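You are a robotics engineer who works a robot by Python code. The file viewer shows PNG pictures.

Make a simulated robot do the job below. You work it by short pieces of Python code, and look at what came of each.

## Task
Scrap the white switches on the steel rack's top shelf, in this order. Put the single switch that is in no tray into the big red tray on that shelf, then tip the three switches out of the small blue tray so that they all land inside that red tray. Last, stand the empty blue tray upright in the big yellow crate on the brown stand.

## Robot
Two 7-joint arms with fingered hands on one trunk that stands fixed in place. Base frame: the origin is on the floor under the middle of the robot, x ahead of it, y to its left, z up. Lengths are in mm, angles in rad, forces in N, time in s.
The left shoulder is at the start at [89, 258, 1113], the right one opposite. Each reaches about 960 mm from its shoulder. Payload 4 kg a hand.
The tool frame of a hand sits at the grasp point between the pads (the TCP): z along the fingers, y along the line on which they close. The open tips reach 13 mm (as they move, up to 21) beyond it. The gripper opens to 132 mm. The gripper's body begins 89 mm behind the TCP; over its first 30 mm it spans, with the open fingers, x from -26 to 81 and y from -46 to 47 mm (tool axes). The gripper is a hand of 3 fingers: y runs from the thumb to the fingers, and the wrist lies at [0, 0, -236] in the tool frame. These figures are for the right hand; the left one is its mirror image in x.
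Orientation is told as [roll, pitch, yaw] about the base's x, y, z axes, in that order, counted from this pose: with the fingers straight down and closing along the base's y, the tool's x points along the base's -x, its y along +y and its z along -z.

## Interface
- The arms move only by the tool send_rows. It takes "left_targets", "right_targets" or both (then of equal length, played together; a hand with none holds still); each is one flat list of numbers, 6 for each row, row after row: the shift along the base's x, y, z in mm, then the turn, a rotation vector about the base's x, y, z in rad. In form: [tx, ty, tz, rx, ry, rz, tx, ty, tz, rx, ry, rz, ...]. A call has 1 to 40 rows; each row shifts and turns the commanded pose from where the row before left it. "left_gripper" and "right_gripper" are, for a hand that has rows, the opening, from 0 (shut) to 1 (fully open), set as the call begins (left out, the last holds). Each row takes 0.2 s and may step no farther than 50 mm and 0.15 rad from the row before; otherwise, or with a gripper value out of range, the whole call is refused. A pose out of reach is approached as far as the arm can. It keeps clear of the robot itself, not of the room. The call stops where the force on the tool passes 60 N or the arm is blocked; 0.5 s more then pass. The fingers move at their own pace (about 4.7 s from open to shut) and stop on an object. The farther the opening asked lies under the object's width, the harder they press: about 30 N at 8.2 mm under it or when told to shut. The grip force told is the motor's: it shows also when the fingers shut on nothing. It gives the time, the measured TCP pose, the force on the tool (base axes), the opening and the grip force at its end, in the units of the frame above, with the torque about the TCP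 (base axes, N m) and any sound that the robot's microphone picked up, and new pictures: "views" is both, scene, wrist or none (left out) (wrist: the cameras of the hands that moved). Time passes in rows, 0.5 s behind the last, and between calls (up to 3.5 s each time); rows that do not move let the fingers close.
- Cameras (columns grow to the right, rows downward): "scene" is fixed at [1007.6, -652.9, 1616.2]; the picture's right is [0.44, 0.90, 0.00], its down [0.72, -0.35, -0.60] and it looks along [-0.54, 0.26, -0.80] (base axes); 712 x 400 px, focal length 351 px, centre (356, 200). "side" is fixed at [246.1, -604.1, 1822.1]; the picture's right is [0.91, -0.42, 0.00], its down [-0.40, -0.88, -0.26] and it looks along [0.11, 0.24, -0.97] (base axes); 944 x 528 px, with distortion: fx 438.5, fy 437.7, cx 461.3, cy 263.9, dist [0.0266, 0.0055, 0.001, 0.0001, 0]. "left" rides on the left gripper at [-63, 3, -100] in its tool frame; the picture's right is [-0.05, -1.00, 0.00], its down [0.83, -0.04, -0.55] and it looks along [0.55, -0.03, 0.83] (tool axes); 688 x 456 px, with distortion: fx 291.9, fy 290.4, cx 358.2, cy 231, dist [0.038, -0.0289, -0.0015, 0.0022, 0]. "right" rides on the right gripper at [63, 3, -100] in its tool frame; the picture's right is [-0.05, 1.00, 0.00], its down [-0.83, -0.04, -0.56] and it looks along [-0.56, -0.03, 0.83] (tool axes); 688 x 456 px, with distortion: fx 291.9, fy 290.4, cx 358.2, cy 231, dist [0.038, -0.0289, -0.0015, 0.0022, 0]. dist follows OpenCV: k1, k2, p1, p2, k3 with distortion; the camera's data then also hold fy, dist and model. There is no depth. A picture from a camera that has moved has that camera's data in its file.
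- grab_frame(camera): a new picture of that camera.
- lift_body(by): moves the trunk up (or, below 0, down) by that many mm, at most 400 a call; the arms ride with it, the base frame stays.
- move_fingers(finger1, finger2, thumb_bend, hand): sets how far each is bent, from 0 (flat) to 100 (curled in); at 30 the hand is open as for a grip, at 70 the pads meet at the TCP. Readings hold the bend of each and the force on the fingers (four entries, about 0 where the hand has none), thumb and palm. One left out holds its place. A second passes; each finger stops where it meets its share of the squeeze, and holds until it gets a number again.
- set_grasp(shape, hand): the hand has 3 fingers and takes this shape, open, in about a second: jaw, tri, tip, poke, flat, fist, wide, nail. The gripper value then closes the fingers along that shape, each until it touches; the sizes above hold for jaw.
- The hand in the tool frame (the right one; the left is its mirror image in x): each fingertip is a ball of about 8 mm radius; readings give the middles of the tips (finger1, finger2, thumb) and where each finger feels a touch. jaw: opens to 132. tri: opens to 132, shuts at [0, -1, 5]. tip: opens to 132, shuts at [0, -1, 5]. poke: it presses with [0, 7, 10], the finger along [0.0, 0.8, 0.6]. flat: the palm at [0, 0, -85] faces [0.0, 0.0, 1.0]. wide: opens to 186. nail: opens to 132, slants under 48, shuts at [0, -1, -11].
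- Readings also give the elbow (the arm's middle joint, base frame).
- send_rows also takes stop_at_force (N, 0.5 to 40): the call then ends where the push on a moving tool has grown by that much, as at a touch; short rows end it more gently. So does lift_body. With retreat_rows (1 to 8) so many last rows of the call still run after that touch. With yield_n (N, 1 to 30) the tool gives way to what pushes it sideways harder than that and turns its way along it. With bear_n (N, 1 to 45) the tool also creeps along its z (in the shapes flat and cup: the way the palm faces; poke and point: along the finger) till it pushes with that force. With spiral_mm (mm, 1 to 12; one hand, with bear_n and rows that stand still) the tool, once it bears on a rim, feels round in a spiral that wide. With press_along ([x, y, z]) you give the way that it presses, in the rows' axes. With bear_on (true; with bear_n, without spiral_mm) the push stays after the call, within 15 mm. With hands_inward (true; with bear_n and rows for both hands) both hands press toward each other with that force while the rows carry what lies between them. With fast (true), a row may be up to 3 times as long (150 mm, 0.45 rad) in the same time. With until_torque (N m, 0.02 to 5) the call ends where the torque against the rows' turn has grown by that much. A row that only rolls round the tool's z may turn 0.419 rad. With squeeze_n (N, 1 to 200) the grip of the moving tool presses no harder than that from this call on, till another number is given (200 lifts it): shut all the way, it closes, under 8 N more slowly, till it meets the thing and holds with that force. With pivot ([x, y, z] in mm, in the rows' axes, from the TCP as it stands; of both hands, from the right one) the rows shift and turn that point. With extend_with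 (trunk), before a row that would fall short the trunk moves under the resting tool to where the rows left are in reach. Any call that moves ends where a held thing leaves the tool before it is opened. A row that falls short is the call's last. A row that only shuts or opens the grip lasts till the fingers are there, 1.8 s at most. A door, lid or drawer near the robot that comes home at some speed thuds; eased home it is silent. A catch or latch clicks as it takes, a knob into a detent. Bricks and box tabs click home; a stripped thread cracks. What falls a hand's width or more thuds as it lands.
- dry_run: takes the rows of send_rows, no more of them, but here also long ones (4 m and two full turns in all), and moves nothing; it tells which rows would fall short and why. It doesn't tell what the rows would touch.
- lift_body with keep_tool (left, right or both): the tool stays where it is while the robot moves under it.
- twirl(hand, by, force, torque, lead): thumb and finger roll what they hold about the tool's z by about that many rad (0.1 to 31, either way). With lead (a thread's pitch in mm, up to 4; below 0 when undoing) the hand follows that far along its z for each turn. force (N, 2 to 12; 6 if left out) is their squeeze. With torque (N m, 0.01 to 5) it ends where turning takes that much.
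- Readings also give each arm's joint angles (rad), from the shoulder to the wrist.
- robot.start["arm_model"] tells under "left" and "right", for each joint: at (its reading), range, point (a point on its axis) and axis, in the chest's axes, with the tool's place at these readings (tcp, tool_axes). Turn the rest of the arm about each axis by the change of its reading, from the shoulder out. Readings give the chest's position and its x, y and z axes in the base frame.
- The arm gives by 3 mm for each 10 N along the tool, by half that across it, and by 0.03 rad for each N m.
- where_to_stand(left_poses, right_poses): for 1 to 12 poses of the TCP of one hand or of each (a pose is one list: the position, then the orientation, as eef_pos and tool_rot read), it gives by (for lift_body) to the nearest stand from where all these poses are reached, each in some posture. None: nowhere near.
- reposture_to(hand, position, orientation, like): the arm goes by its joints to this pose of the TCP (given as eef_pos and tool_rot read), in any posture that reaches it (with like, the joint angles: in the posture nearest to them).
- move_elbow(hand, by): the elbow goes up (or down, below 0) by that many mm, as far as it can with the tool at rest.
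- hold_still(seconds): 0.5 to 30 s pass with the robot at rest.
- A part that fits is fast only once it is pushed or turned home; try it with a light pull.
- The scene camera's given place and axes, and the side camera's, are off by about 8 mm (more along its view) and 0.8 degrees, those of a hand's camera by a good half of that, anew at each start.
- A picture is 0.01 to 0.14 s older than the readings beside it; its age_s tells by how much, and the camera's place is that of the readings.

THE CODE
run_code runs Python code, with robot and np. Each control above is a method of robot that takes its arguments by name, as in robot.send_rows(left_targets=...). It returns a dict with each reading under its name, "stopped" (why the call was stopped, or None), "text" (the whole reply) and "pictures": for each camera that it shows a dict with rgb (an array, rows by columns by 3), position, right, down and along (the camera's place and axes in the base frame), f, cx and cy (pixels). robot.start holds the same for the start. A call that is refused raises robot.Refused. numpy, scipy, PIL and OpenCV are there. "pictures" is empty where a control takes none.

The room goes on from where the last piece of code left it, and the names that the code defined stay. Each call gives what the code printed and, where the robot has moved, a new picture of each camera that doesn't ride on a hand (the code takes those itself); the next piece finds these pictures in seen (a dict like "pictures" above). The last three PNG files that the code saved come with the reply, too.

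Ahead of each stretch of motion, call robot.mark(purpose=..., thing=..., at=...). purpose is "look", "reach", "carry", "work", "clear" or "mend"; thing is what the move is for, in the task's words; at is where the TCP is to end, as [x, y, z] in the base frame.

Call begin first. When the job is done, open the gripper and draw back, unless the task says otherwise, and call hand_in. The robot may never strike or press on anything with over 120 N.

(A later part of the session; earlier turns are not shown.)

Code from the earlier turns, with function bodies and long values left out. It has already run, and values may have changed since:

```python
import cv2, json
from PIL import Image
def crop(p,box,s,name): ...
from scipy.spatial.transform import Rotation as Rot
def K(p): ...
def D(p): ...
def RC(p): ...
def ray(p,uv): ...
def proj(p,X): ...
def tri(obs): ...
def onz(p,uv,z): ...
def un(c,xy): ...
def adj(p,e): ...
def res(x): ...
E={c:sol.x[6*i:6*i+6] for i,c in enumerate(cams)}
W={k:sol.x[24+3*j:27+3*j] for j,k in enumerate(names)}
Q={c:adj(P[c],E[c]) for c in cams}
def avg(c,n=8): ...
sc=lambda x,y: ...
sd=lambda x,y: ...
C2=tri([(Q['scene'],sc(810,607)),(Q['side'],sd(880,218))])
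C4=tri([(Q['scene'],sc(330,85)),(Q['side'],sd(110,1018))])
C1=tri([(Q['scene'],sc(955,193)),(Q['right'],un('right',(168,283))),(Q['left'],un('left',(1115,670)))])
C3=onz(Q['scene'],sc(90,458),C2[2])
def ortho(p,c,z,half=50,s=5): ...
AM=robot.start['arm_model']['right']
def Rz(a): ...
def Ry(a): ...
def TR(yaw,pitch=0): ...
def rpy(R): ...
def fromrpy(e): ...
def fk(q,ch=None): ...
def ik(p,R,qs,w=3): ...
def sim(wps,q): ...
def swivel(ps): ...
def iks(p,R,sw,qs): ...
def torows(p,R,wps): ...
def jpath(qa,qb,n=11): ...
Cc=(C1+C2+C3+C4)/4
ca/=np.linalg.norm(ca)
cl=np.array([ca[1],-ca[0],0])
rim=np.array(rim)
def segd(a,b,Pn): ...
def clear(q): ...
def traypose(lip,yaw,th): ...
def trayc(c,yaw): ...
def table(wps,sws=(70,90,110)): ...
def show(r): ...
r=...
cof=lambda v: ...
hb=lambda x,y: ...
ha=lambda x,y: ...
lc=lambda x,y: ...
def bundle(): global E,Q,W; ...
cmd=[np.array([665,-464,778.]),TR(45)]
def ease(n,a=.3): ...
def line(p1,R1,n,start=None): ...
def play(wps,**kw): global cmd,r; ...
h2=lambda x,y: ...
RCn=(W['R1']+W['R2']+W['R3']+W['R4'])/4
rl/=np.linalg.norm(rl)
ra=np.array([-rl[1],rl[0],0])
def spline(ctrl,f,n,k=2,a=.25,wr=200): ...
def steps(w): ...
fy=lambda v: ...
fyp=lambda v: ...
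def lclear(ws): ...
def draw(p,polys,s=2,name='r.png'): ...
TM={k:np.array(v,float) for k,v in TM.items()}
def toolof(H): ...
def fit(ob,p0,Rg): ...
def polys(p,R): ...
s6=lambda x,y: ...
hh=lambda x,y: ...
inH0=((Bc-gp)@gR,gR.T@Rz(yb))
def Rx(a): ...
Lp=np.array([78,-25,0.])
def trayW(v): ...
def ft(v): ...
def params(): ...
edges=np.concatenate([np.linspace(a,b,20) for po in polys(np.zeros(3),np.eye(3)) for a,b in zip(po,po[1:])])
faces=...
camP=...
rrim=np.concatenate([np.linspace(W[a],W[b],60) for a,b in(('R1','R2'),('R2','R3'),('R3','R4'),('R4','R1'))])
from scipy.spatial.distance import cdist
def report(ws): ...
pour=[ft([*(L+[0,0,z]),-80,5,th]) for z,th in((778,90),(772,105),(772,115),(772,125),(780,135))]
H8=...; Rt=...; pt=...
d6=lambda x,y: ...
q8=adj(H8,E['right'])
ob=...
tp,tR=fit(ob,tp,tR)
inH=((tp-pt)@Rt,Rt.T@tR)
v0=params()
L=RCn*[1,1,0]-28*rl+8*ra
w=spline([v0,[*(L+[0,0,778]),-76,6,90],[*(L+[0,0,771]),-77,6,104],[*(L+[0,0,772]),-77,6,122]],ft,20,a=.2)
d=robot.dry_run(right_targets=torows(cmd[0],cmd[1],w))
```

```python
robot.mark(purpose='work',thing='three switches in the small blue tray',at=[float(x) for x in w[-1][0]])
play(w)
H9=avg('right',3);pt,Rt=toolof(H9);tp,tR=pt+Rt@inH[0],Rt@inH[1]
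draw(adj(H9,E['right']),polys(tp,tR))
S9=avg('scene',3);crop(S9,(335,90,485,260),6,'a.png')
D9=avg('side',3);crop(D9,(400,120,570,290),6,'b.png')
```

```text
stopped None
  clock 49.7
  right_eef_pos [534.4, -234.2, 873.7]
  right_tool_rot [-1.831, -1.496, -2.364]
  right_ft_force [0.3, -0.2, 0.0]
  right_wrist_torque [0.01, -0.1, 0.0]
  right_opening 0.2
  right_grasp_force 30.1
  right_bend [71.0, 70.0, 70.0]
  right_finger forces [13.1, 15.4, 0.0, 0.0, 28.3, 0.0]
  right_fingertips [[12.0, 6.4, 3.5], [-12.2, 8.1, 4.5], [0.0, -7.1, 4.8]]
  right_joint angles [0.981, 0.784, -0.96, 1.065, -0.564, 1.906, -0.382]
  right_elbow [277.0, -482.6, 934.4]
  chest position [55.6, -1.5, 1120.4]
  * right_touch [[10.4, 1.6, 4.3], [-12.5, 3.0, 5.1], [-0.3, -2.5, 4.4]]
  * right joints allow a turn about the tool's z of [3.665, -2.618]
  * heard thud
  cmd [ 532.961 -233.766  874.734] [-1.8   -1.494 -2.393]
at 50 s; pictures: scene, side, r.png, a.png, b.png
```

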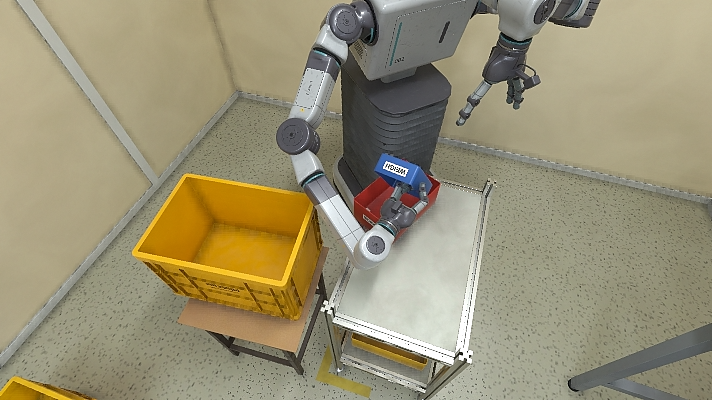

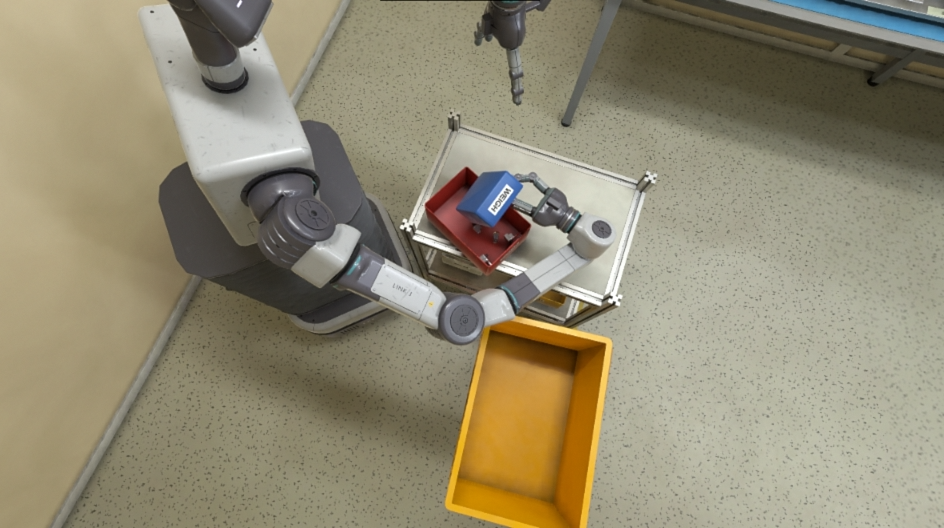

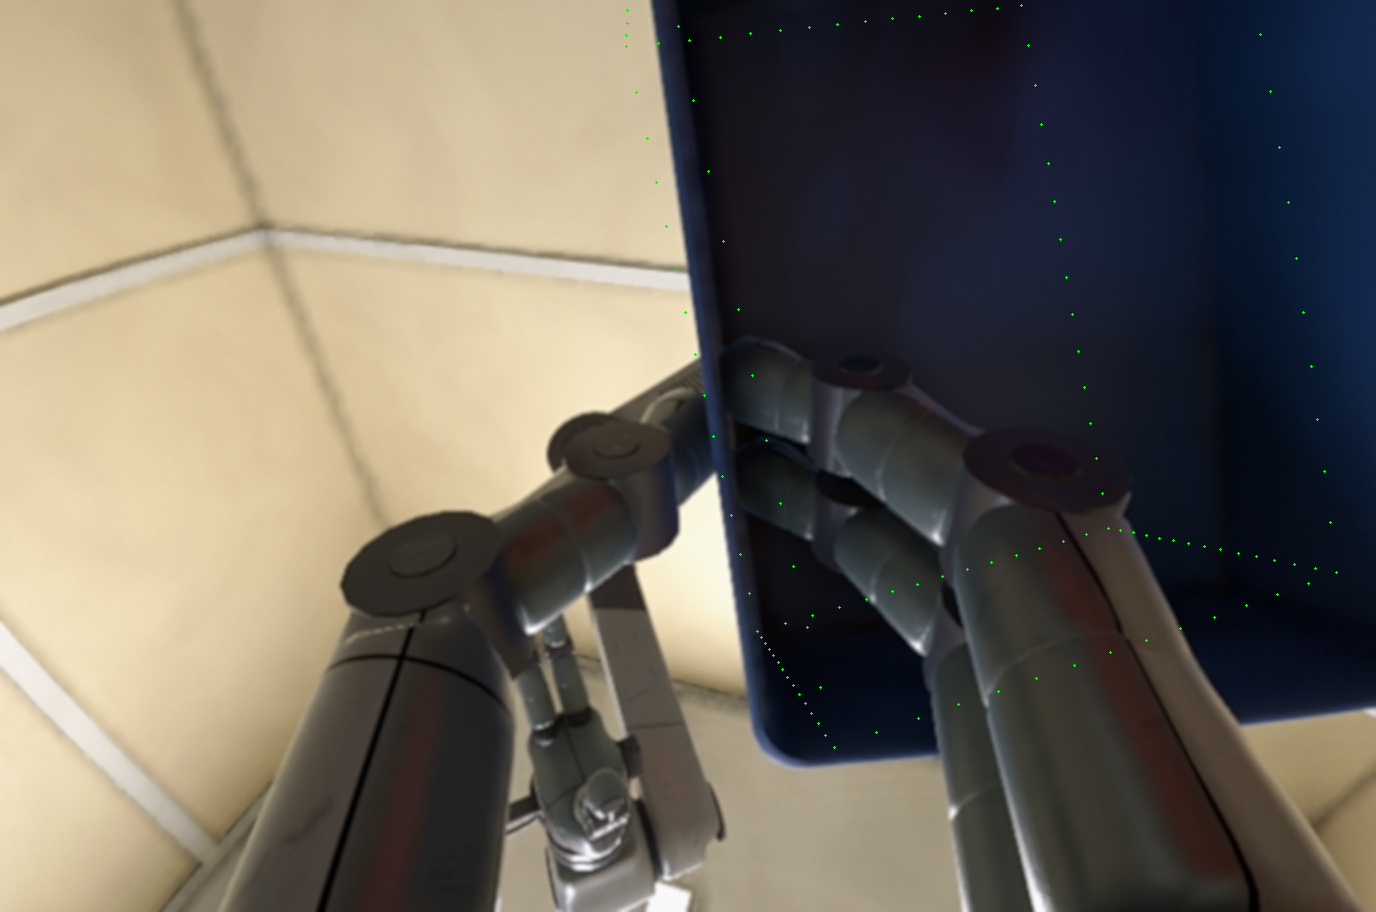

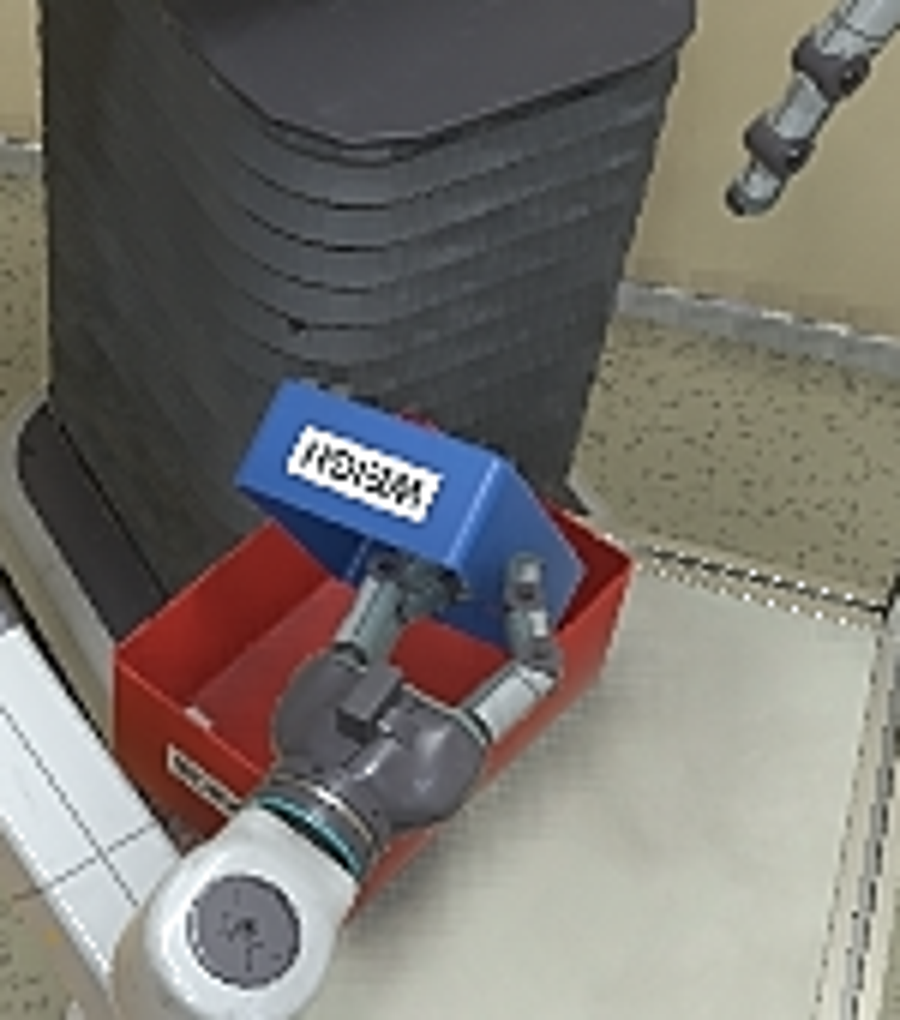

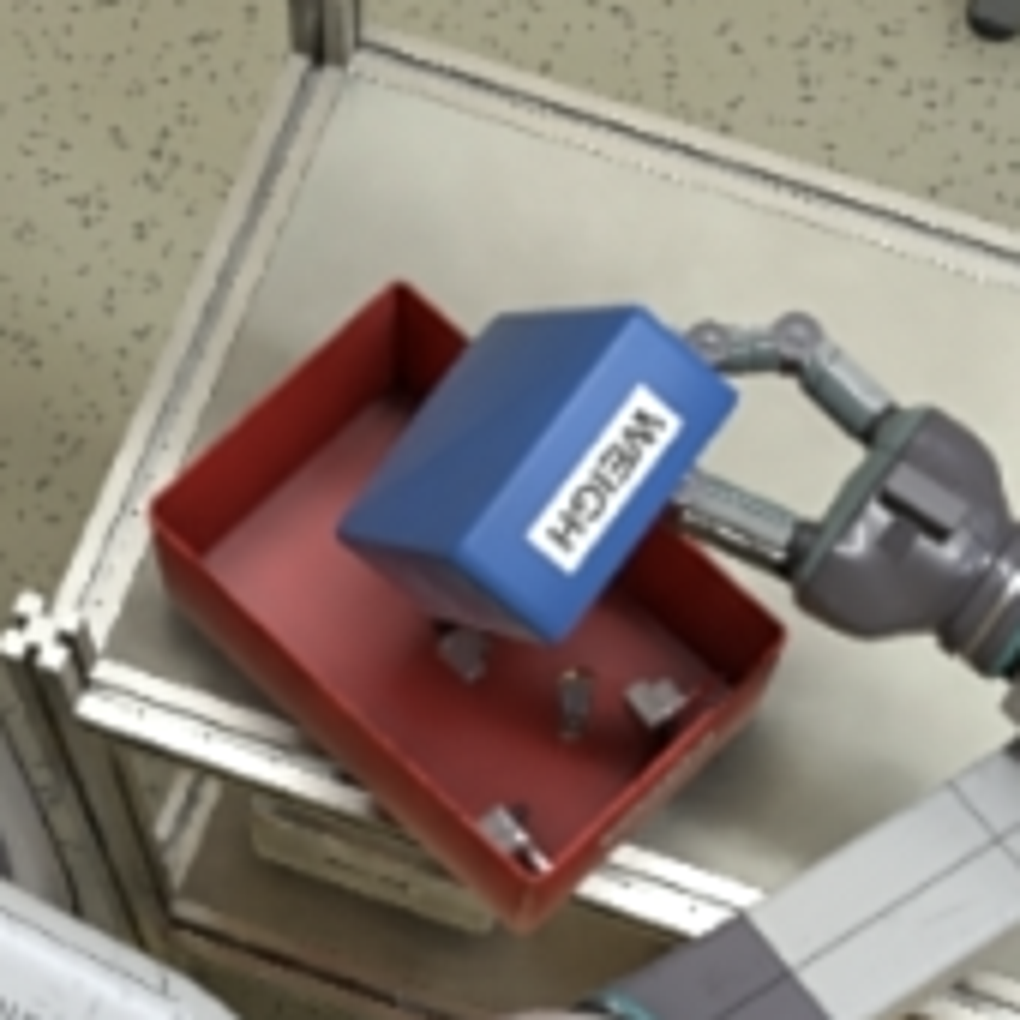

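```python
chest=(np.array(r['chest position']),np.array(r['chest axes']).T)
qn=np.array(r['right_joint angles']);print('swivel now',swivel(fk(qn)[2]),fk(qn)[0])
for q in ([1.29, 0.916, -1.052, 1.6, -1.155, 1.651, 0.168],[1.393, 0.543, -1.311, 0.981, -2.21, 1.014, -0.846],[1.147, 1.093, -1.307, 1.932, -1.969, 1.368, 0.496]): print(swivel(fk(np.array(q))[2]))
def ax6(q):
    R=np.eye(3)
    for i in range(5):
        a=np.array(AM['axis'][i]);R=R@Rot.from_rotvec(a/np.linalg.norm(a)*(q[i]-AM['at'][i])).as_matrix()
    return chest[1]@R@np.array(AM['axis'][5])
walls=np.concatenate([rim]+[rim[:200]-[0,0,dz] for dz in range(10,260,10)])
def clear(q):
    p,R,ps=fk(q);b=ps[5]-68*ax6(q)
    return dict(beam=round(segd(ps[4],b,walls)-40),housing=round(segd(ps[5]+15*ax6(q),b,walls)-42),hand=round(segd(ps[5],p-40*R[:,2],walls)-52),cam=round(cdist(p+camP@R.T,walls).min()),elbow=round(segd(ps[3],ps[4],walls)-65))
def inHs(s):
    M=Rx(s);c=np.array([0,0,4.]);return c+M@(inH0[0]-c),M@inH0[1]
def place(across,along,z,yaw,s):
    ih=inHs(s);R=Rz(yaw);p=Cc*[1,1,0]+across*ca+along*cl+[0,0,z];Rt=R@ih[1].T;return p-Rt@ih[0],Rt
for ac,al,yw,s in [(10,50,-100,12),(10,60,-105,12),(0,50,-105,12),(0,45,-110,12),(0,60,-110,12),(15,65,-100,12)]:
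    p,R=place(ac,al,563,yw,s);F=Cc*[1,1,0]+ac*ca+al*cl+[0,0,650]+faces@Rz(yw).T
    for sw in (60,75,90):
        q,e=iks(p,R,sw,np.array([.4,.9,-.1,1,-2.5,1.3,0]));print((ac,al,yw,s),sw,q.round(2),round(e),clear(q),'tray',cdist(F,walls).min().round())
im=cv2.resize(S9['rgb'],None,fx=2,fy=2);ps=fk(qn)[2]
for X in (ps[3],ps[4],ps[5],ps[5]-68*ax6(qn)):
    u=proj(Q['scene'],X)[0];cv2.circle(im,tuple((u*2).astype(int)),int(2*40*351/((X-Q['scene']['position'])@Q['scene']['along'])),(0,255,0),1)
Image.fromarray(im).save('a.png')
```

```text
swivel now 64.64769041387126 [ 529.601 -231.387  877.548]
70.13975569539681
83.05751206649288
84.87491464337276
(10, 50, -100, 12) 60 [ 0.39  0.79  0.21  0.86 -2.94  1.36 -0.28] 0 {'beam': 11, 'housing': 37, 'hand': 33, 'cam': 30, 'elbow': 9} tray 39.0
(10, 50, -100, 12) 75 [ 0.42  0.91 -0.07  0.82 -2.71  1.31 -0.18] 0 {'beam': 29, 'housing': 32, 'hand': 33, 'cam': 30, 'elbow': 24} tray 39.0
(10, 50, -100, 12) 90 [ 0.52  1.02 -0.41  0.78 -2.47  1.24 -0.09] 0 {'beam': 28, 'housing': 26, 'hand': 33, 'cam': 30, 'elbow': 45} tray 39.0
(10, 60, -105, 12) 60 [ 0.47  0.79  0.21  0.75 -2.97  1.35 -0.25] 0 {'beam': 17, 'housing': 28, 'hand': 23, 'cam': 24, 'elbow': 8} tray 43.0
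(10, 60, -105, 12) 75 [ 0.51  0.9  -0.07  0.7  -2.74  1.3  -0.17] 0 {'beam': 24, 'housing': 22, 'hand': 23, 'cam': 24, 'elbow': 25} tray 43.0
(10, 60, -105, 12) 90 [ 0.59  0.99 -0.42  0.65 -2.48  1.24 -0.09] 0 {'beam': 19, 'housing': 17, 'hand': 23, 'cam': 24, 'elbow': 45} tray 43.0
(0, 50, -105, 12) 60 [ 0.41  0.79  0.21  0.83 -2.95  1.38 -0.22] 0 {'beam': 13, 'housing': 35, 'hand': 33, 'cam': 34, 'elbow': 8} tray 53.0
(0, 50, -105, 12) 75 [ 0.45  0.9  -0.07  0.78 -2.71  1.34 -0.12] 0 {'beam': 31, 'housing': 29, 'hand': 33, 'cam': 34, 'elbow': 24} tray 53.0
(0, 50, -105, 12) 90 [ 0.54  1.01 -0.42  0.74 -2.46  1.27 -0.04] 0 {'beam': 25, 'housing': 23, 'hand': 33, 'cam': 34, 'elbow': 45} tray 53.0
(0, 45, -110, 12) 60 [ 0.5   0.79  0.18  0.73 -2.97  1.39 -0.17] 0 {'beam': 19, 'housing': 23, 'hand': 19, 'cam': 25, 'elbow': 7} tray 57.0
(0, 45, -110, 12) 75 [ 0.54  0.89 -0.11  0.68 -2.73  1.35 -0.08] 0 {'beam': 19, 'housing': 17, 'hand': 19, 'cam': 25, 'elbow': 24} tray 57.0
(0, 45, -110, 12) 90 [ 0.63  0.98 -0.46  0.64 -2.46  1.29 -0.01] 0 {'beam': 15, 'housing': 13, 'hand': 19, 'cam': 25, 'elbow': 44} tray 57.0
(0, 60, -110, 12) 60 [ 0.5   0.79  0.21  0.71 -2.98  1.37 -0.19] 0 {'beam': 19, 'housing': 25, 'hand': 19, 'cam': 26, 'elbow': 9} tray 54.0
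(0, 60, -110, 12) 75 [ 0.53  0.89 -0.07  0.66 -2.74  1.33 -0.11] 0 {'beam': 21, 'housing': 19, 'hand': 19, 'cam': 26, 'elbow': 25} tray 54.0
(0, 60, -110, 12) 90 [ 0.62  0.98 -0.42  0.61 -2.47  1.27 -0.04] 0 {'beam': 17, 'housing': 15, 'hand': 19, 'cam': 26, 'elbow': 44} tray 54.0
(15, 65, -100, 12) 60 [ 0.41  0.79  0.23  0.81 -2.96  1.33 -0.31] 0 {'beam': 13, 'housing': 36, 'hand': 28, 'cam': 25, 'elbow': 9} tray 34.0
(15, 65, -100, 12) 75 [ 0.44  0.91 -0.05  0.76 -2.73  1.28 -0.22] 0 {'beam': 31, 'housing': 29, 'hand': 28, 'cam': 25, 'elbow': 25} tray 34.0
(15, 65, -100, 12) 90 [ 0.53  1.01 -0.39  0.72 -2.48  1.22 -0.14] 0 {'beam': 26, 'housing': 24, 'hand': 28, 'cam': 25, 'elbow': 45} tray 34.0
at 50 s; pictures: a.png
```

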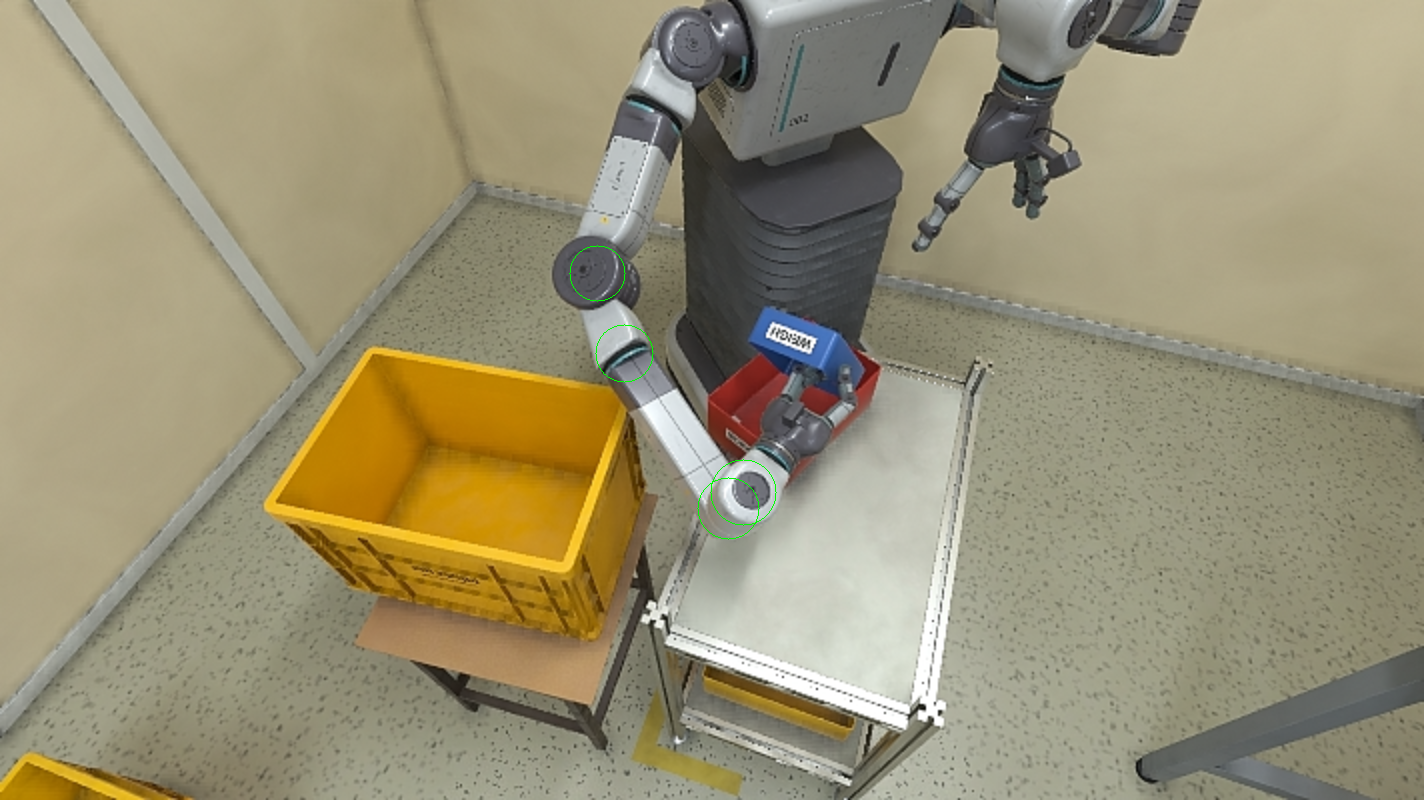

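```python
inH=inHs(12);Lp=np.array([0,0,0.])
v0=params();print(v0)
PL=Cc*[1,1,0]+0*ca+50*cl
w=spline([v0,[v0[0]+0,v0[1]-60,895,-84,4,90],[425,-520,895,-92,6,32],[PL[0]+4,PL[1]+10,865,-103,3,0],[PL[0],PL[1],770,-104,0,0]],ft,32)
print(steps(w))
for s in (2,19):
    inH=inHs(s);report(w[::3]+w[-1:]);print()
inH=inHs(12)
dn=[place(0,50,650,-104,12),place(0,50,563,-104,8)]
d=robot.dry_run(right_targets=torows(cmd[0],cmd[1],w+dn));print(d['text'])
q=qn
for p,R in w+dn:
    q,e=ik(p,R,q);print(q.round(2),round(e),round(swivel(fk(q)[2])),clear(q))
```

```text
[ 482.287 -261.045  840.446  -72.316    3.96   119.863]
(np.float64(31.244379895615285), np.float64(0.13360645039948815))
lip [ 489. -270.  841.] [-62.   4. 119.] tcp [ 533. -235.  875.] wr [ 649. -440.  873.] left 357.0 minz 769.0 d_red 16.0 cam 32.0 792.0 crate 197.0
lip [ 488. -285.  854.] [-65.   3. 112.] tcp [ 533. -248.  886.] wr [ 638. -458.  911.] left 347.0 minz 779.0 d_red 24.0 cam 55.0 814.0 crate 190.0
lip [ 483. -321.  878.] [-71.   1.  97.] tcp [ 530. -282.  902.] wr [ 610. -487.  988.] left 334.0 minz 800.0 d_red 43.0 cam 114.0 858.0 crate 152.0
lip [ 470. -380.  898.] [-78.  -2.  76.] tcp [ 521. -340.  911.] wr [ 571. -507. 1069.] left 334.0 minz 807.0 d_red 47.0 cam 162.0 908.0 crate 93.0
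lip [ 451. -444.  904.] [-84.  -4.  56.] tcp [ 506. -407.  904.] wr [ 538. -513. 1112.] left 340.0 minz 805.0 d_red 83.0 cam 191.0 922.0 crate 52.0
lip [ 428. -513.  902.] [-90.  -4.  38.] tcp [ 485. -482.  892.] wr [ 511. -524. 1122.] left 354.0 minz 807.0 d_red 140.0 cam 220.0 921.0 crate 39.0
lip [ 401. -587.  896.] [-96.  -5.  24.] tcp [ 460. -563.  878.] wr [ 490. -551. 1112.] left 384.0 minz 810.0 d_red 165.0 cam 263.0 914.0 crate 68.0
lip [ 371. -664.  887.] [-101.   -5.   13.] tcp [ 431. -649.  863.] wr [ 471. -596. 1089.] left 431.0 minz 810.0 d_red 222.0 cam 320.0 902.0 crate 82.0
lip [ 343. -735.  857.] [-106.   -6.    4.] tcp [ 402. -728.  828.] wr [ 459. -646. 1042.] left 485.0 minz 791.0 d_red 289.0 cam 373.0 869.0 crate 60.0
lip [ 329. -771.  810.] [-108.   -8.    0.] tcp [ 387. -768.  778.] wr [ 456. -675.  983.] left 522.0 minz 747.0 d_red 325.0 cam 381.0 818.0 crate 51.0
lip [ 327. -778.  781.] [-109.   -9.   -0.] tcp [ 384. -775.  748.] wr [ 458. -682.  952.] left 536.0 minz 717.0 d_red 331.0 cam 375.0 787.0 crate 56.0
lip [ 327. -778.  779.] [-109.   -9.   -0.] tcp [ 384. -775.  746.] wr [ 458. -682.  950.] left 537.0 minz 715.0 d_red 331.0 cam 375.0 785.0 crate 55.0

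lip [ 479. -256.  841.] [-80.   4. 120.] tcp [ 533. -235.  875.] wr [ 649. -440.  873.] left 357.0 minz 770.0 d_red 16.0 cam 32.0 792.0 crate 217.0
lip [ 479. -270.  852.] [-82.   5. 113.] tcp [ 533. -248.  886.] wr [ 638. -458.  911.] left 347.0 minz 776.0 d_red 24.0 cam 55.0 814.0 crate 213.0
lip [ 476. -306.  872.] [-87.   7.  98.] tcp [ 530. -282.  902.] wr [ 610. -487.  988.] left 334.0 minz 788.0 d_red 42.0 cam 114.0 858.0 crate 180.0
lip [ 465. -367.  887.] [-91.   9.  76.] tcp [ 521. -340.  911.] wr [ 571. -507. 1069.] left 334.0 minz 790.0 d_red 35.0 cam 162.0 908.0 crate 104.0
lip [ 447. -437.  888.] [-92.  11.  56.] tcp [ 506. -407.  904.] wr [ 538. -513. 1112.] left 340.0 minz 784.0 d_red 59.0 cam 191.0 922.0 crate 45.0
lip [ 424. -510.  885.] [-93.  12.  39.] tcp [ 485. -482.  892.] wr [ 511. -524. 1122.] left 354.0 minz 784.0 d_red 120.0 cam 220.0 921.0 crate 21.0
lip [ 397. -588.  879.] [-95.  12.  24.] tcp [ 460. -563.  878.] wr [ 490. -551. 1112.] left 384.0 minz 787.0 d_red 154.0 cam 263.0 914.0 crate 57.0
lip [ 366. -667.  870.] [-97.  11.  13.] tcp [ 431. -649.  863.] wr [ 471. -596. 1089.] left 431.0 minz 789.0 d_red 220.0 cam 320.0 902.0 crate 57.0
lip [ 337. -741.  841.] [-99.   9.   4.] tcp [ 402. -728.  828.] wr [ 459. -646. 1042.] left 485.0 minz 773.0 d_red 293.0 cam 373.0 869.0 crate 46.0
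lip [ 323. -777.  794.] [-100.    7.    0.] tcp [ 387. -768.  778.] wr [ 456. -675.  983.] left 522.0 minz 732.0 d_red 334.0 cam 381.0 818.0 crate 49.0
lip [ 320. -784.  766.] [-101.    6.   -0.] tcp [ 384. -775.  748.] wr [ 458. -682.  952.] left 536.0 minz 705.0 d_red 340.0 cam 375.0 787.0 crate 49.0
lip [ 320. -785.  764.] [-101.    6.   -0.] tcp [ 384. -775.  746.] wr [ 458. -682.  950.] left 537.0 minz 703.0 d_red 340.0 cam 375.0 785.0 crate 49.0

every row is in reach
right fingertips at the last pose, as now bent (base frame): [[375.0, -785.0, 541.0], [378.0, -765.0, 529.0], [390.0, -779.0, 534.0]]
[ 0.99  0.78 -0.96  1.04 -0.57  1.92 -0.39] 0 65 {'beam': 67, 'housing': 138, 'hand': 168, 'cam': 205, 'elbow': 51}
[ 0.99  0.8  -0.96  1.06 -0.58  1.9  -0.38] 0 65 {'beam': 70, 'housing': 135, 'hand': 168, 'cam': 203, 'elbow': 56}
[ 0.99  0.83 -0.95  1.1  -0.59  1.87 -0.36] 0 66 {'beam': 76, 'housing': 132, 'hand': 169, 'cam': 202, 'elbow': 65}
[ 1.    0.87 -0.95  1.14 -0.61  1.84 -0.33] 0 67 {'beam': 85, 'housing': 129, 'hand': 172, 'cam': 200, 'elbow': 76}
[ 1.    0.93 -0.94  1.19 -0.64  1.8  -0.3 ] 0 69 {'beam': 98, 'housing': 130, 'hand': 178, 'cam': 200, 'elbow': 93}
[ 1.02  0.99 -0.93  1.25 -0.68  1.76 -0.26] 0 71 {'beam': 115, 'housing': 135, 'hand': 189, 'cam': 195, 'elbow': 112}
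[ 1.03  1.06 -0.92  1.3  -0.73  1.72 -0.21] 0 72 {'beam': 137, 'housing': 148, 'hand': 203, 'cam': 188, 'elbow': 133}
[ 1.06  1.13 -0.92  1.36 -0.79  1.68 -0.16] 0 74 {'beam': 162, 'housing': 168, 'hand': 209, 'cam': 184, 'elbow': 156}
[ 1.09  1.19 -0.92  1.41 -0.87  1.67 -0.1 ] 0 76 {'beam': 189, 'housing': 192, 'hand': 204, 'cam': 181, 'elbow': 179}
[ 1.11  1.25 -0.92  1.45 -0.95  1.66 -0.05] 0 78 {'beam': 214, 'housing': 215, 'hand': 194, 'cam': 177, 'elbow': 198}
[ 1.14  1.3  -0.92  1.49 -1.03  1.66 -0.  ] 0 79 {'beam': 236, 'housing': 237, 'hand': 183, 'cam': 177, 'elbow': 215}
[ 1.16  1.34 -0.92  1.52 -1.11  1.67  0.03] 0 80 {'beam': 254, 'housing': 255, 'hand': 170, 'cam': 178, 'elbow': 229}
[ 1.18  1.38 -0.92  1.54 -1.2   1.68  0.06] 0 81 {'beam': 266, 'housing': 271, 'hand': 158, 'cam': 177, 'elbow': 241}
[ 1.19  1.42 -0.92  1.57 -1.28  1.69  0.09] 0 83 {'beam': 276, 'housing': 283, 'hand': 145, 'cam': 170, 'elbow': 250}
[ 1.2   1.45 -0.92  1.59 -1.35  1.7   0.11] 0 84 {'beam': 284, 'housing': 292, 'hand': 132, 'cam': 165, 'elbow': 259}
[ 1.2   1.49 -0.92  1.6  -1.43  1.7   0.12] 0 86 {'beam': 291, 'housing': 299, 'hand': 120, 'cam': 161, 'elbow': 266}
[ 1.2   1.52 -0.93  1.61 -1.49  1.71  0.13] 0 87 {'beam': 297, 'housing': 303, 'hand': 110, 'cam': 155, 'elbow': 272}
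[ 1.19  1.55 -0.93  1.61 -1.55  1.71  0.13] 0 89 {'beam': 302, 'housing': 305, 'hand': 102, 'cam': 148, 'elbow': 277}
[ 1.19  1.58 -0.94  1.61 -1.61  1.7   0.12] 0 90 {'beam': 306, 'housing': 301, 'hand': 97, 'cam': 145, 'elbow': 281}
[ 1.18  1.61 -0.95  1.6  -1.66  1.69  0.12] 0 92 {'beam': 307, 'housing': 293, 'hand': 93, 'cam': 143, 'elbow': 284}
[ 1.16  1.63 -0.96  1.58 -1.71  1.68  0.11] 0 94 {'beam': 306, 'housing': 285, 'hand': 94, 'cam': 146, 'elbow': 286}
[ 1.15  1.65 -0.98  1.56 -1.76  1.66  0.1 ] 0 96 {'beam': 304, 'housing': 275, 'hand': 99, 'cam': 153, 'elbow': 287}
[ 1.13  1.66 -0.99  1.53 -1.8   1.64  0.09] 0 98 {'beam': 300, 'housing': 263, 'hand': 107, 'cam': 142, 'elbow': 286}
[ 1.11  1.67 -1.01  1.49 -1.85  1.61  0.08] 0 100 {'beam': 287, 'housing': 248, 'hand': 106, 'cam': 129, 'elbow': 283}
[ 1.09  1.66 -1.03  1.44 -1.89  1.58  0.08] 0 102 {'beam': 270, 'housing': 231, 'hand': 90, 'cam': 112, 'elbow': 276}
[ 1.07  1.64 -1.05  1.39 -1.92  1.55  0.08] 0 103 {'beam': 251, 'housing': 213, 'hand': 74, 'cam': 95, 'elbow': 267}
[ 1.06  1.62 -1.07  1.35 -1.94  1.52  0.08] 0 105 {'beam': 231, 'housing': 195, 'hand': 61, 'cam': 77, 'elbow': 257}
[ 1.04  1.6  -1.09  1.31 -1.96  1.5   0.08] 0 106 {'beam': 213, 'housing': 180, 'hand': 50, 'cam': 62, 'elbow': 247}
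[ 1.03  1.58 -1.1   1.28 -1.96  1.48  0.08] 0 107 {'beam': 199, 'housing': 167, 'hand': 44, 'cam': 51, 'elbow': 238}
[ 1.02  1.56 -1.11  1.26 -1.97  1.46  0.08] 0 107 {'beam': 188, 'housing': 158, 'hand': 40, 'cam': 44, 'elbow': 232}
[ 1.01  1.55 -1.11  1.25 -1.97  1.45  0.08] 0 108 {'beam': 182, 'housing': 152, 'hand': 39, 'cam': 40, 'elbow': 228}
[ 1.01  1.55 -1.11  1.24 -1.97  1.45  0.08] 0 108 {'beam': 180, 'housing': 151, 'hand': 39, 'cam': 39, 'elbow': 227}
[ 0.91  1.35 -1.17  1.01 -1.99  1.26  0.11] 0 113 {'beam': 68, 'housing': 57, 'hand': 37, 'cam': 35, 'elbow': 149}
[ 0.82  1.19 -1.19  0.81 -2.    1.05  0.11] 0 117 {'beam': 33, 'housing': 31, 'hand': 41, 'cam': 39, 'elbow': 90}
at 50 s; pictures: scene, side
```

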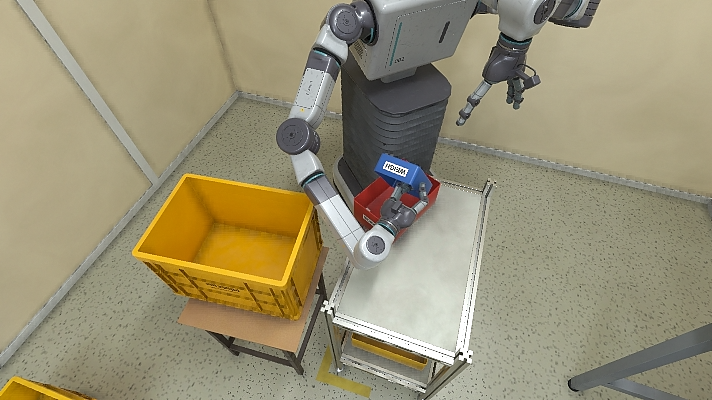

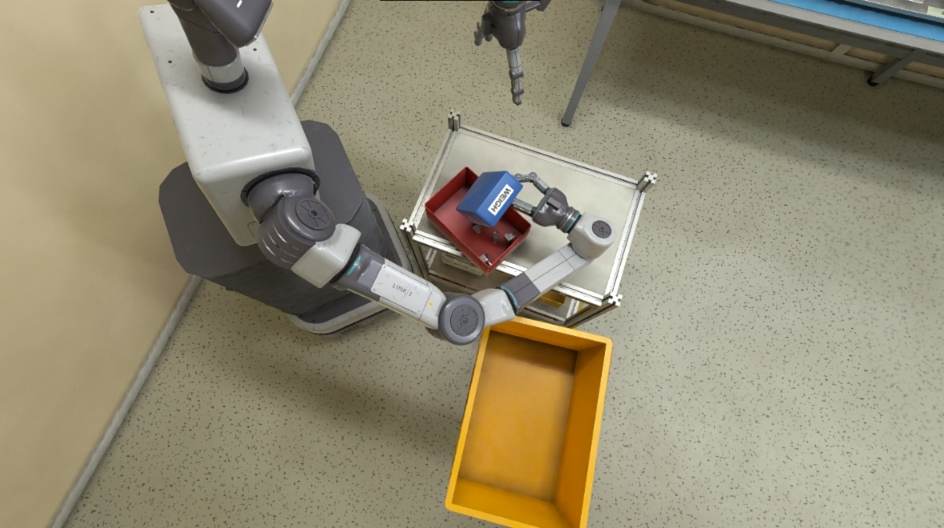

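```python
w=spline([v0,[v0[0]+0,v0[1]-60,903,-84,4,90],[425,-520,910,-92,6,32],[PL[0]+4,PL[1]+10,870,-103,3,0],[PL[0],PL[1],760,-104,0,0]],ft,32)
d=robot.dry_run(right_targets=torows(cmd[0],cmd[1],w+dn));print(d['text'],steps(w))
if 'would fall short' not in d['text']:
    robot.mark(purpose='carry',thing='empty blue tray',at=[float(x) for x in dn[-1][0]])
    play(w)
    H10=avg('right',3);pt,Rt=toolof(H10);tp,tR=pt+Rt@inH[0],Rt@inH[1]
    fl=[np.r_[c[:2],507] for c in (C1,C2,C3,C4,C1)]
    draw(adj(H10,E['right']),polys(tp,tR)+[fl])
    S10=avg('scene',3);crop(S10,(150,130,340,300),6,'a.png')
    D10=avg('side',3);crop(D10,(440,330,620,500),6,'b.png')
```

```text
every row is in reach
right fingertips at the last pose, as now bent (base frame): [[375.0, -785.0, 542.0], [378.0, -764.0, 530.0], [390.0, -779.0, 534.0]] (np.float64(32.04464259729479), np.float64(0.13556741052048443))
stopped None
  clock 56.4
  right_eef_pos [383.1, -777.3, 735.6]
  right_tool_rot [0.21, 0.489, 1.331]
  right_ft_force [0.8, 0.9, -0.7]
  right_wrist_torque [0.0, -0.05, 0.03]
  right_opening 0.2
  right_grasp_force 29.7
  right_bend [71.0, 71.0, 70.0]
  right_finger forces [14.1, 14.3, 0.0, 0.0, 28.4, 0.1]
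  right_fingertips [[11.5, 7.5, 4.5], [-12.8, 5.8, 3.9], [0.0, -7.1, 4.8]]
  right_joint angles [0.935, 1.557, -1.056, 1.26, -1.97, 1.435, 0.099]
  right_elbow [118.9, -592.6, 1097.1]
  chest position [55.0, -3.9, 1121.7]
  * right_touch [[11.9, 1.4, 4.4], [-10.7, 2.3, 3.8], [0.3, -0.5, 4.8]]
  * right joints allow a turn about the tool's z of [2.793, -2.967]
  cmd [ 384.099 -775.444  735.723] [0.209 0.489 1.326]
at 56 s; pictures: scene, side, r.png, a.png, b.png
```

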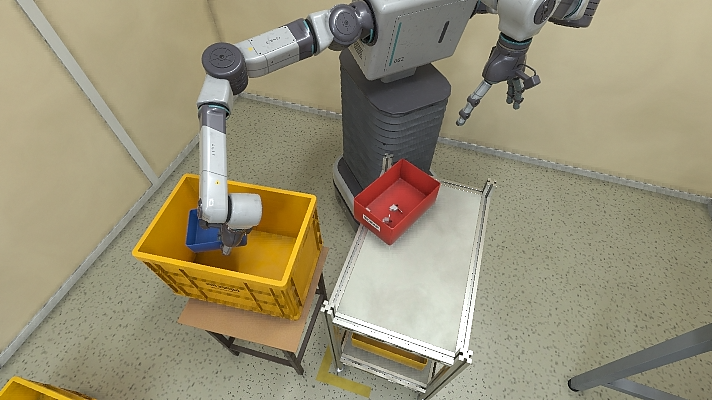

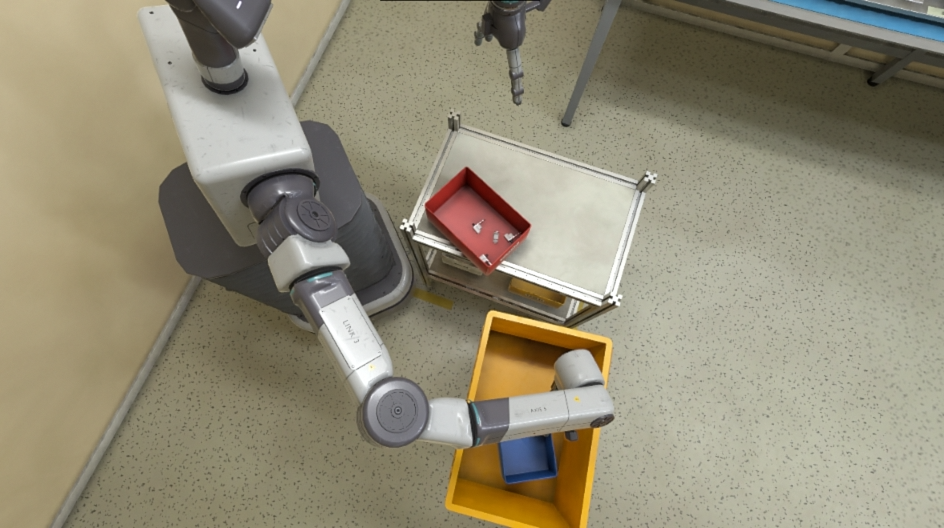

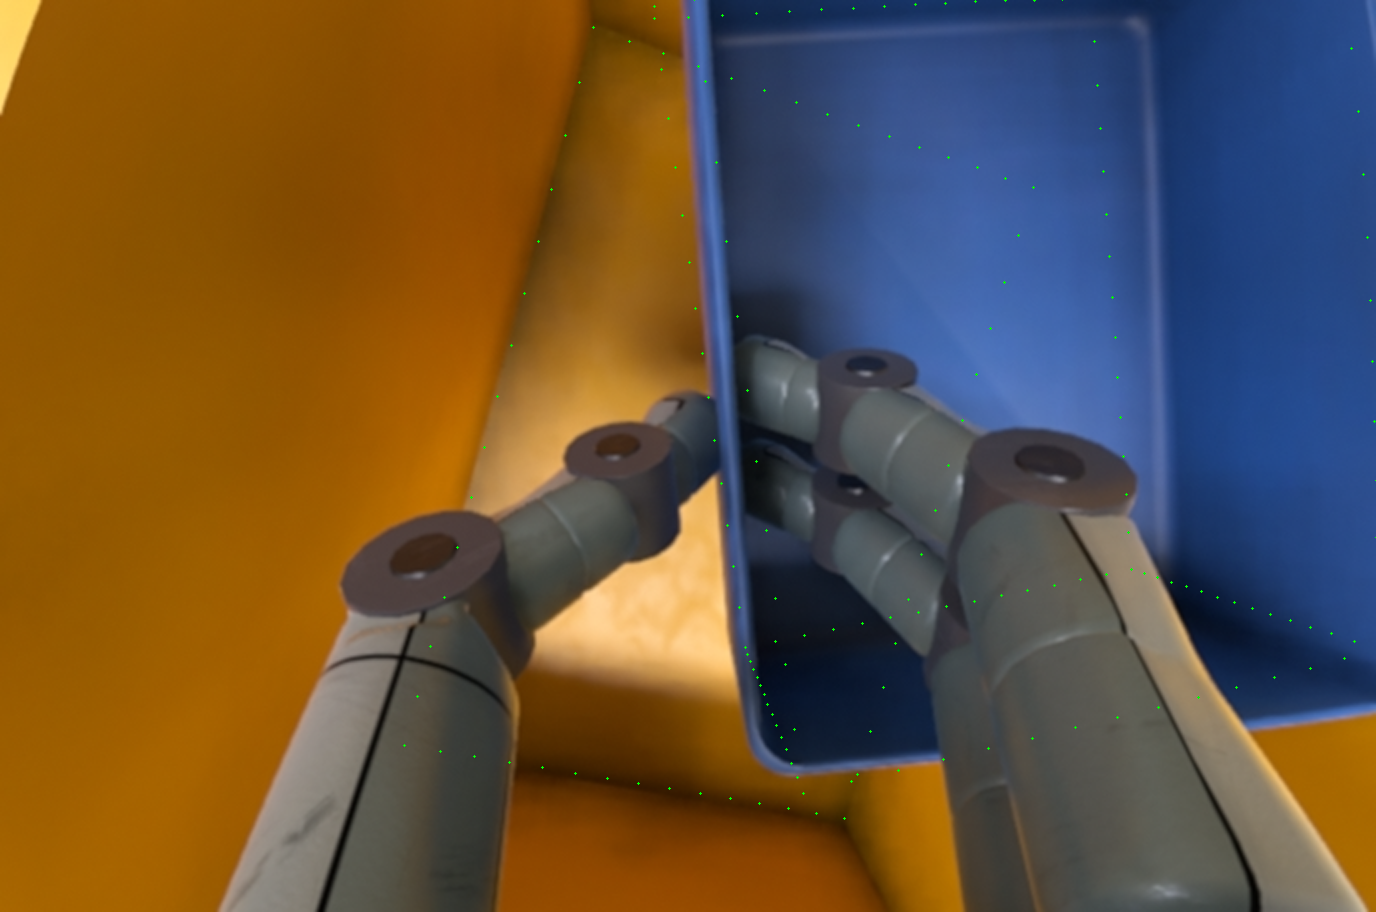

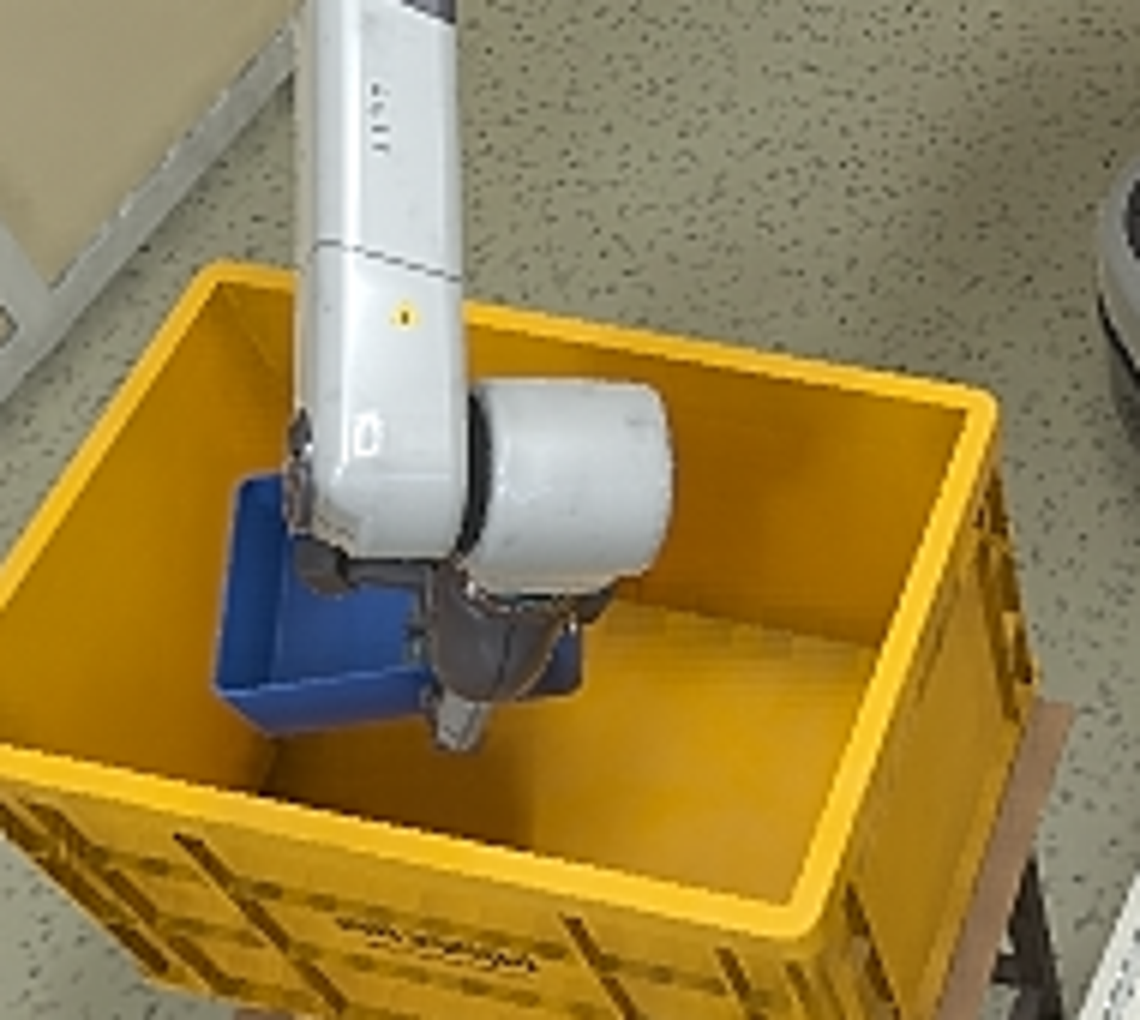

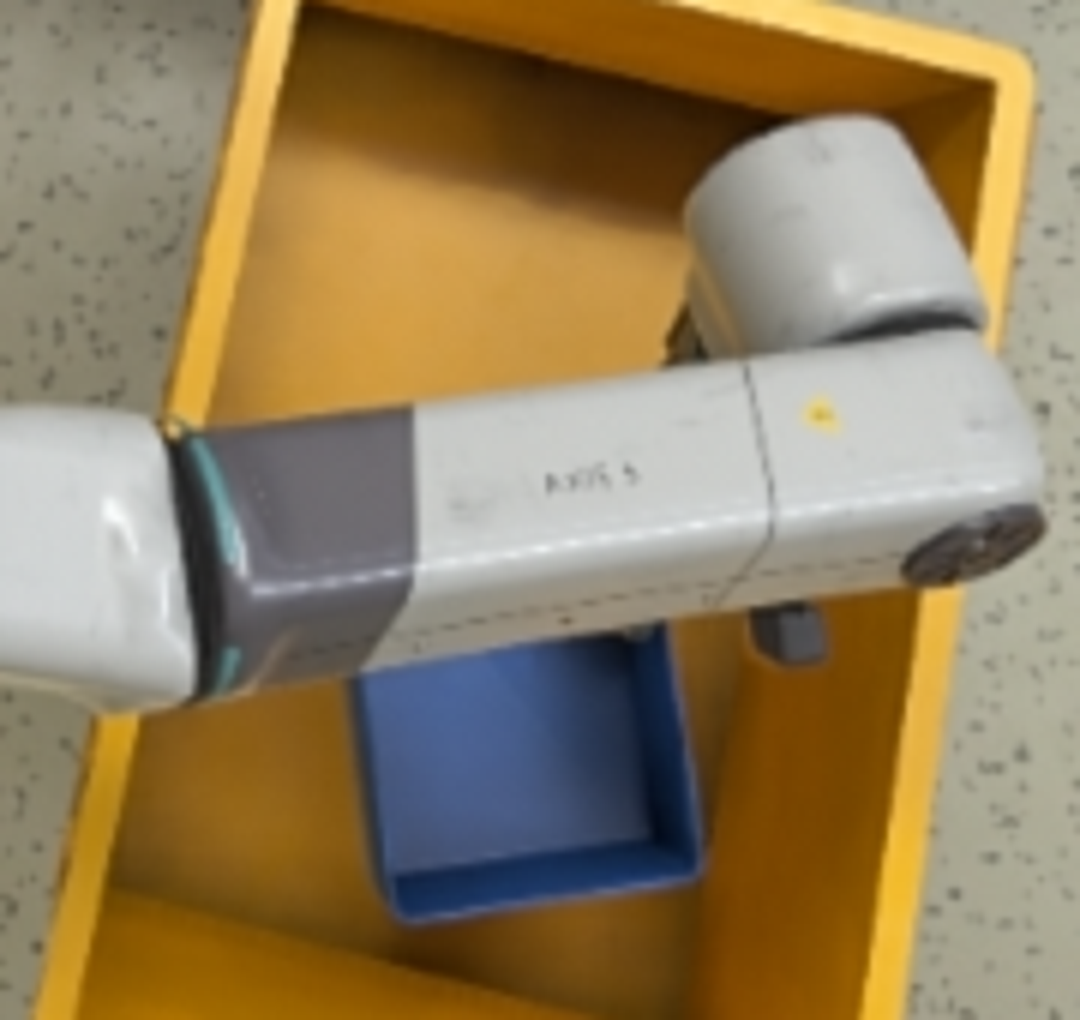

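```python
s10=lambda x,y:np.array((150+x/6-.5,130+y/6-.5));d10=lambda x,y:np.array((440+x/6-.5,330+y/6-.5));q10=adj(H10,E['right'])
ob=[(Q['scene'],'B3',s10(218,689),.6),(Q['scene'],'B4',s10(238,480),.6),(Q['scene'],'b3',s10(270,734),.8),(Q['scene'],'b2',s10(578,693),.8),(Q['side'],'B3',d10(700,877),.6),(Q['side'],'B4',d10(400,920),.6),(q10,'B2',hh(772,765),2),(q10,'f4',hh(1148,10),3)]
tp,tR=fit(ob,tp,tR);inH=((tp-pt)@Rt,Rt.T@tR)
print('turn in tool axes',Rot.from_matrix(inH[1]@inH0[1].T).as_rotvec(degrees=True),'tcp in tray',(pt-tp)@tR)
v0=params();print(v0)
F2=tri([(Q['side'],sd(737,258)),(Q['right'],(285,187))]);F3=tri([(Q['side'],sd(618,1020)),(Q['right'],(85,72)),(q10,hh(592,22))]);F1=tri([(Q['side'],d10(290,2)),(q10,hh(845,820))]);print(F2,F3,F1)
chest=(np.array(r['chest position']),np.array(r['chest axes']).T);qn=np.array(r['right_joint angles'])
PL=Cc*[1,1,0]+5*ca+52*cl
w=spline([v0,[PL[0],PL[1],690,-107,0,0],[PL[0],PL[1],592,-107,0,0]],ft,12)
dn=[ft([PL[0],PL[1],555,-107,0,0])]
print(steps(w));report(w[1::2])
print(robot.dry_run(right_targets=torows(cmd[0],cmd[1],w+dn))['text'])
q=qn
for p,R in w[1::2]+dn:
    q,e=ik(p,R,q);print(q.round(2),round(e),round(swivel(fk(q)[2])),clear(q))
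```

```text
res [-1.6  0.1 -1.6 -2.  -0.8 -1.5 -0.2 -2.4  0.5 -2.5 -0.3 -0.1 -0.7 -0.5 -1.4  1.2]
turn in tool axes [ 3.937 -2.463 -0.942] tcp in tray [-22.282  60.177 -15.105]
[ 322.12  -780.388  757.634 -107.034   -7.501    2.355]
[ 585.757 -662.951  517.45 ] [ 337.354 -986.128  516.033] [ 373.718 -502.374  515.765]
(np.float64(18.044801907048704), np.float64(0.025133341526259418))
lip [ 323. -781.  745.] [-107.   -6.    2.] tcp [ 385. -777.  725.] wr [ 455. -681.  929.] left 542.0 minz 682.0 d_red 336.0 cam 368.0 765.0 crate 57.0
lip [ 324. -784.  712.] [-107.   -3.    1.] tcp [ 387. -779.  693.] wr [ 448. -677.  897.] left 551.0 minz 652.0 d_red 341.0 cam 359.0 736.0 crate 78.0
lip [ 324. -785.  674.] [-107.   -2.    0.] tcp [ 388. -781.  658.] wr [ 443. -675.  861.] left 564.0 minz 617.0 d_red 350.0 cam 353.0 703.0 crate 109.0
lip [ 325. -786.  638.] [-107.   -0.    0.] tcp [ 389. -782.  622.] wr [ 440. -674.  825.] left 579.0 minz 582.0 d_red 361.0 cam 351.0 668.0 crate 141.0
lip [ 325. -786.  604.] [-107.   -0.    0.] tcp [ 389. -782.  589.] wr [ 439. -673.  792.] left 595.0 minz 549.0 d_red 374.0 cam 352.0 635.0 crate 172.0
lip [ 325. -786.  592.] [-107.    0.    0.] tcp [ 389. -782.  577.] wr [ 439. -673.  780.] left 601.0 minz 537.0 d_red 380.0 cam 354.0 623.0 crate 184.0
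every row is in reach
right fingertips at the last pose, as now bent (base frame): [[379.0, -792.0, 542.0], [386.0, -772.0, 531.0], [395.0, -786.0, 536.0]]
[ 0.92  1.53 -1.07  1.23 -1.98  1.4   0.12] 0 109 {'beam': 160, 'housing': 132, 'hand': 37, 'cam': 36, 'elbow': 216}
[ 0.89  1.5  -1.09  1.21 -2.    1.3   0.18] 0 111 {'beam': 133, 'housing': 106, 'hand': 36, 'cam': 35, 'elbow': 200}
[ 0.86  1.45 -1.12  1.17 -2.02  1.22  0.22] 0 113 {'beam': 103, 'housing': 80, 'hand': 35, 'cam': 35, 'elbow': 178}
[ 0.83  1.39 -1.13  1.1  -2.05  1.15  0.25] 0 115 {'beam': 75, 'housing': 59, 'hand': 35, 'cam': 34, 'elbow': 153}
[ 0.81  1.32 -1.15  1.01 -2.06  1.1   0.25] 0 116 {'beam': 52, 'housing': 47, 'hand': 35, 'cam': 34, 'elbow': 129}
[ 0.81  1.29 -1.15  0.97 -2.07  1.08  0.25] 0 116 {'beam': 46, 'housing': 44, 'hand': 35, 'cam': 34, 'elbow': 119}
[ 0.79  1.19 -1.15  0.84 -2.08  1.02  0.22] 0 116 {'beam': 35, 'housing': 33, 'hand': 35, 'cam': 34, 'elbow': 90}
at 56 s; pictures: scene, side
```

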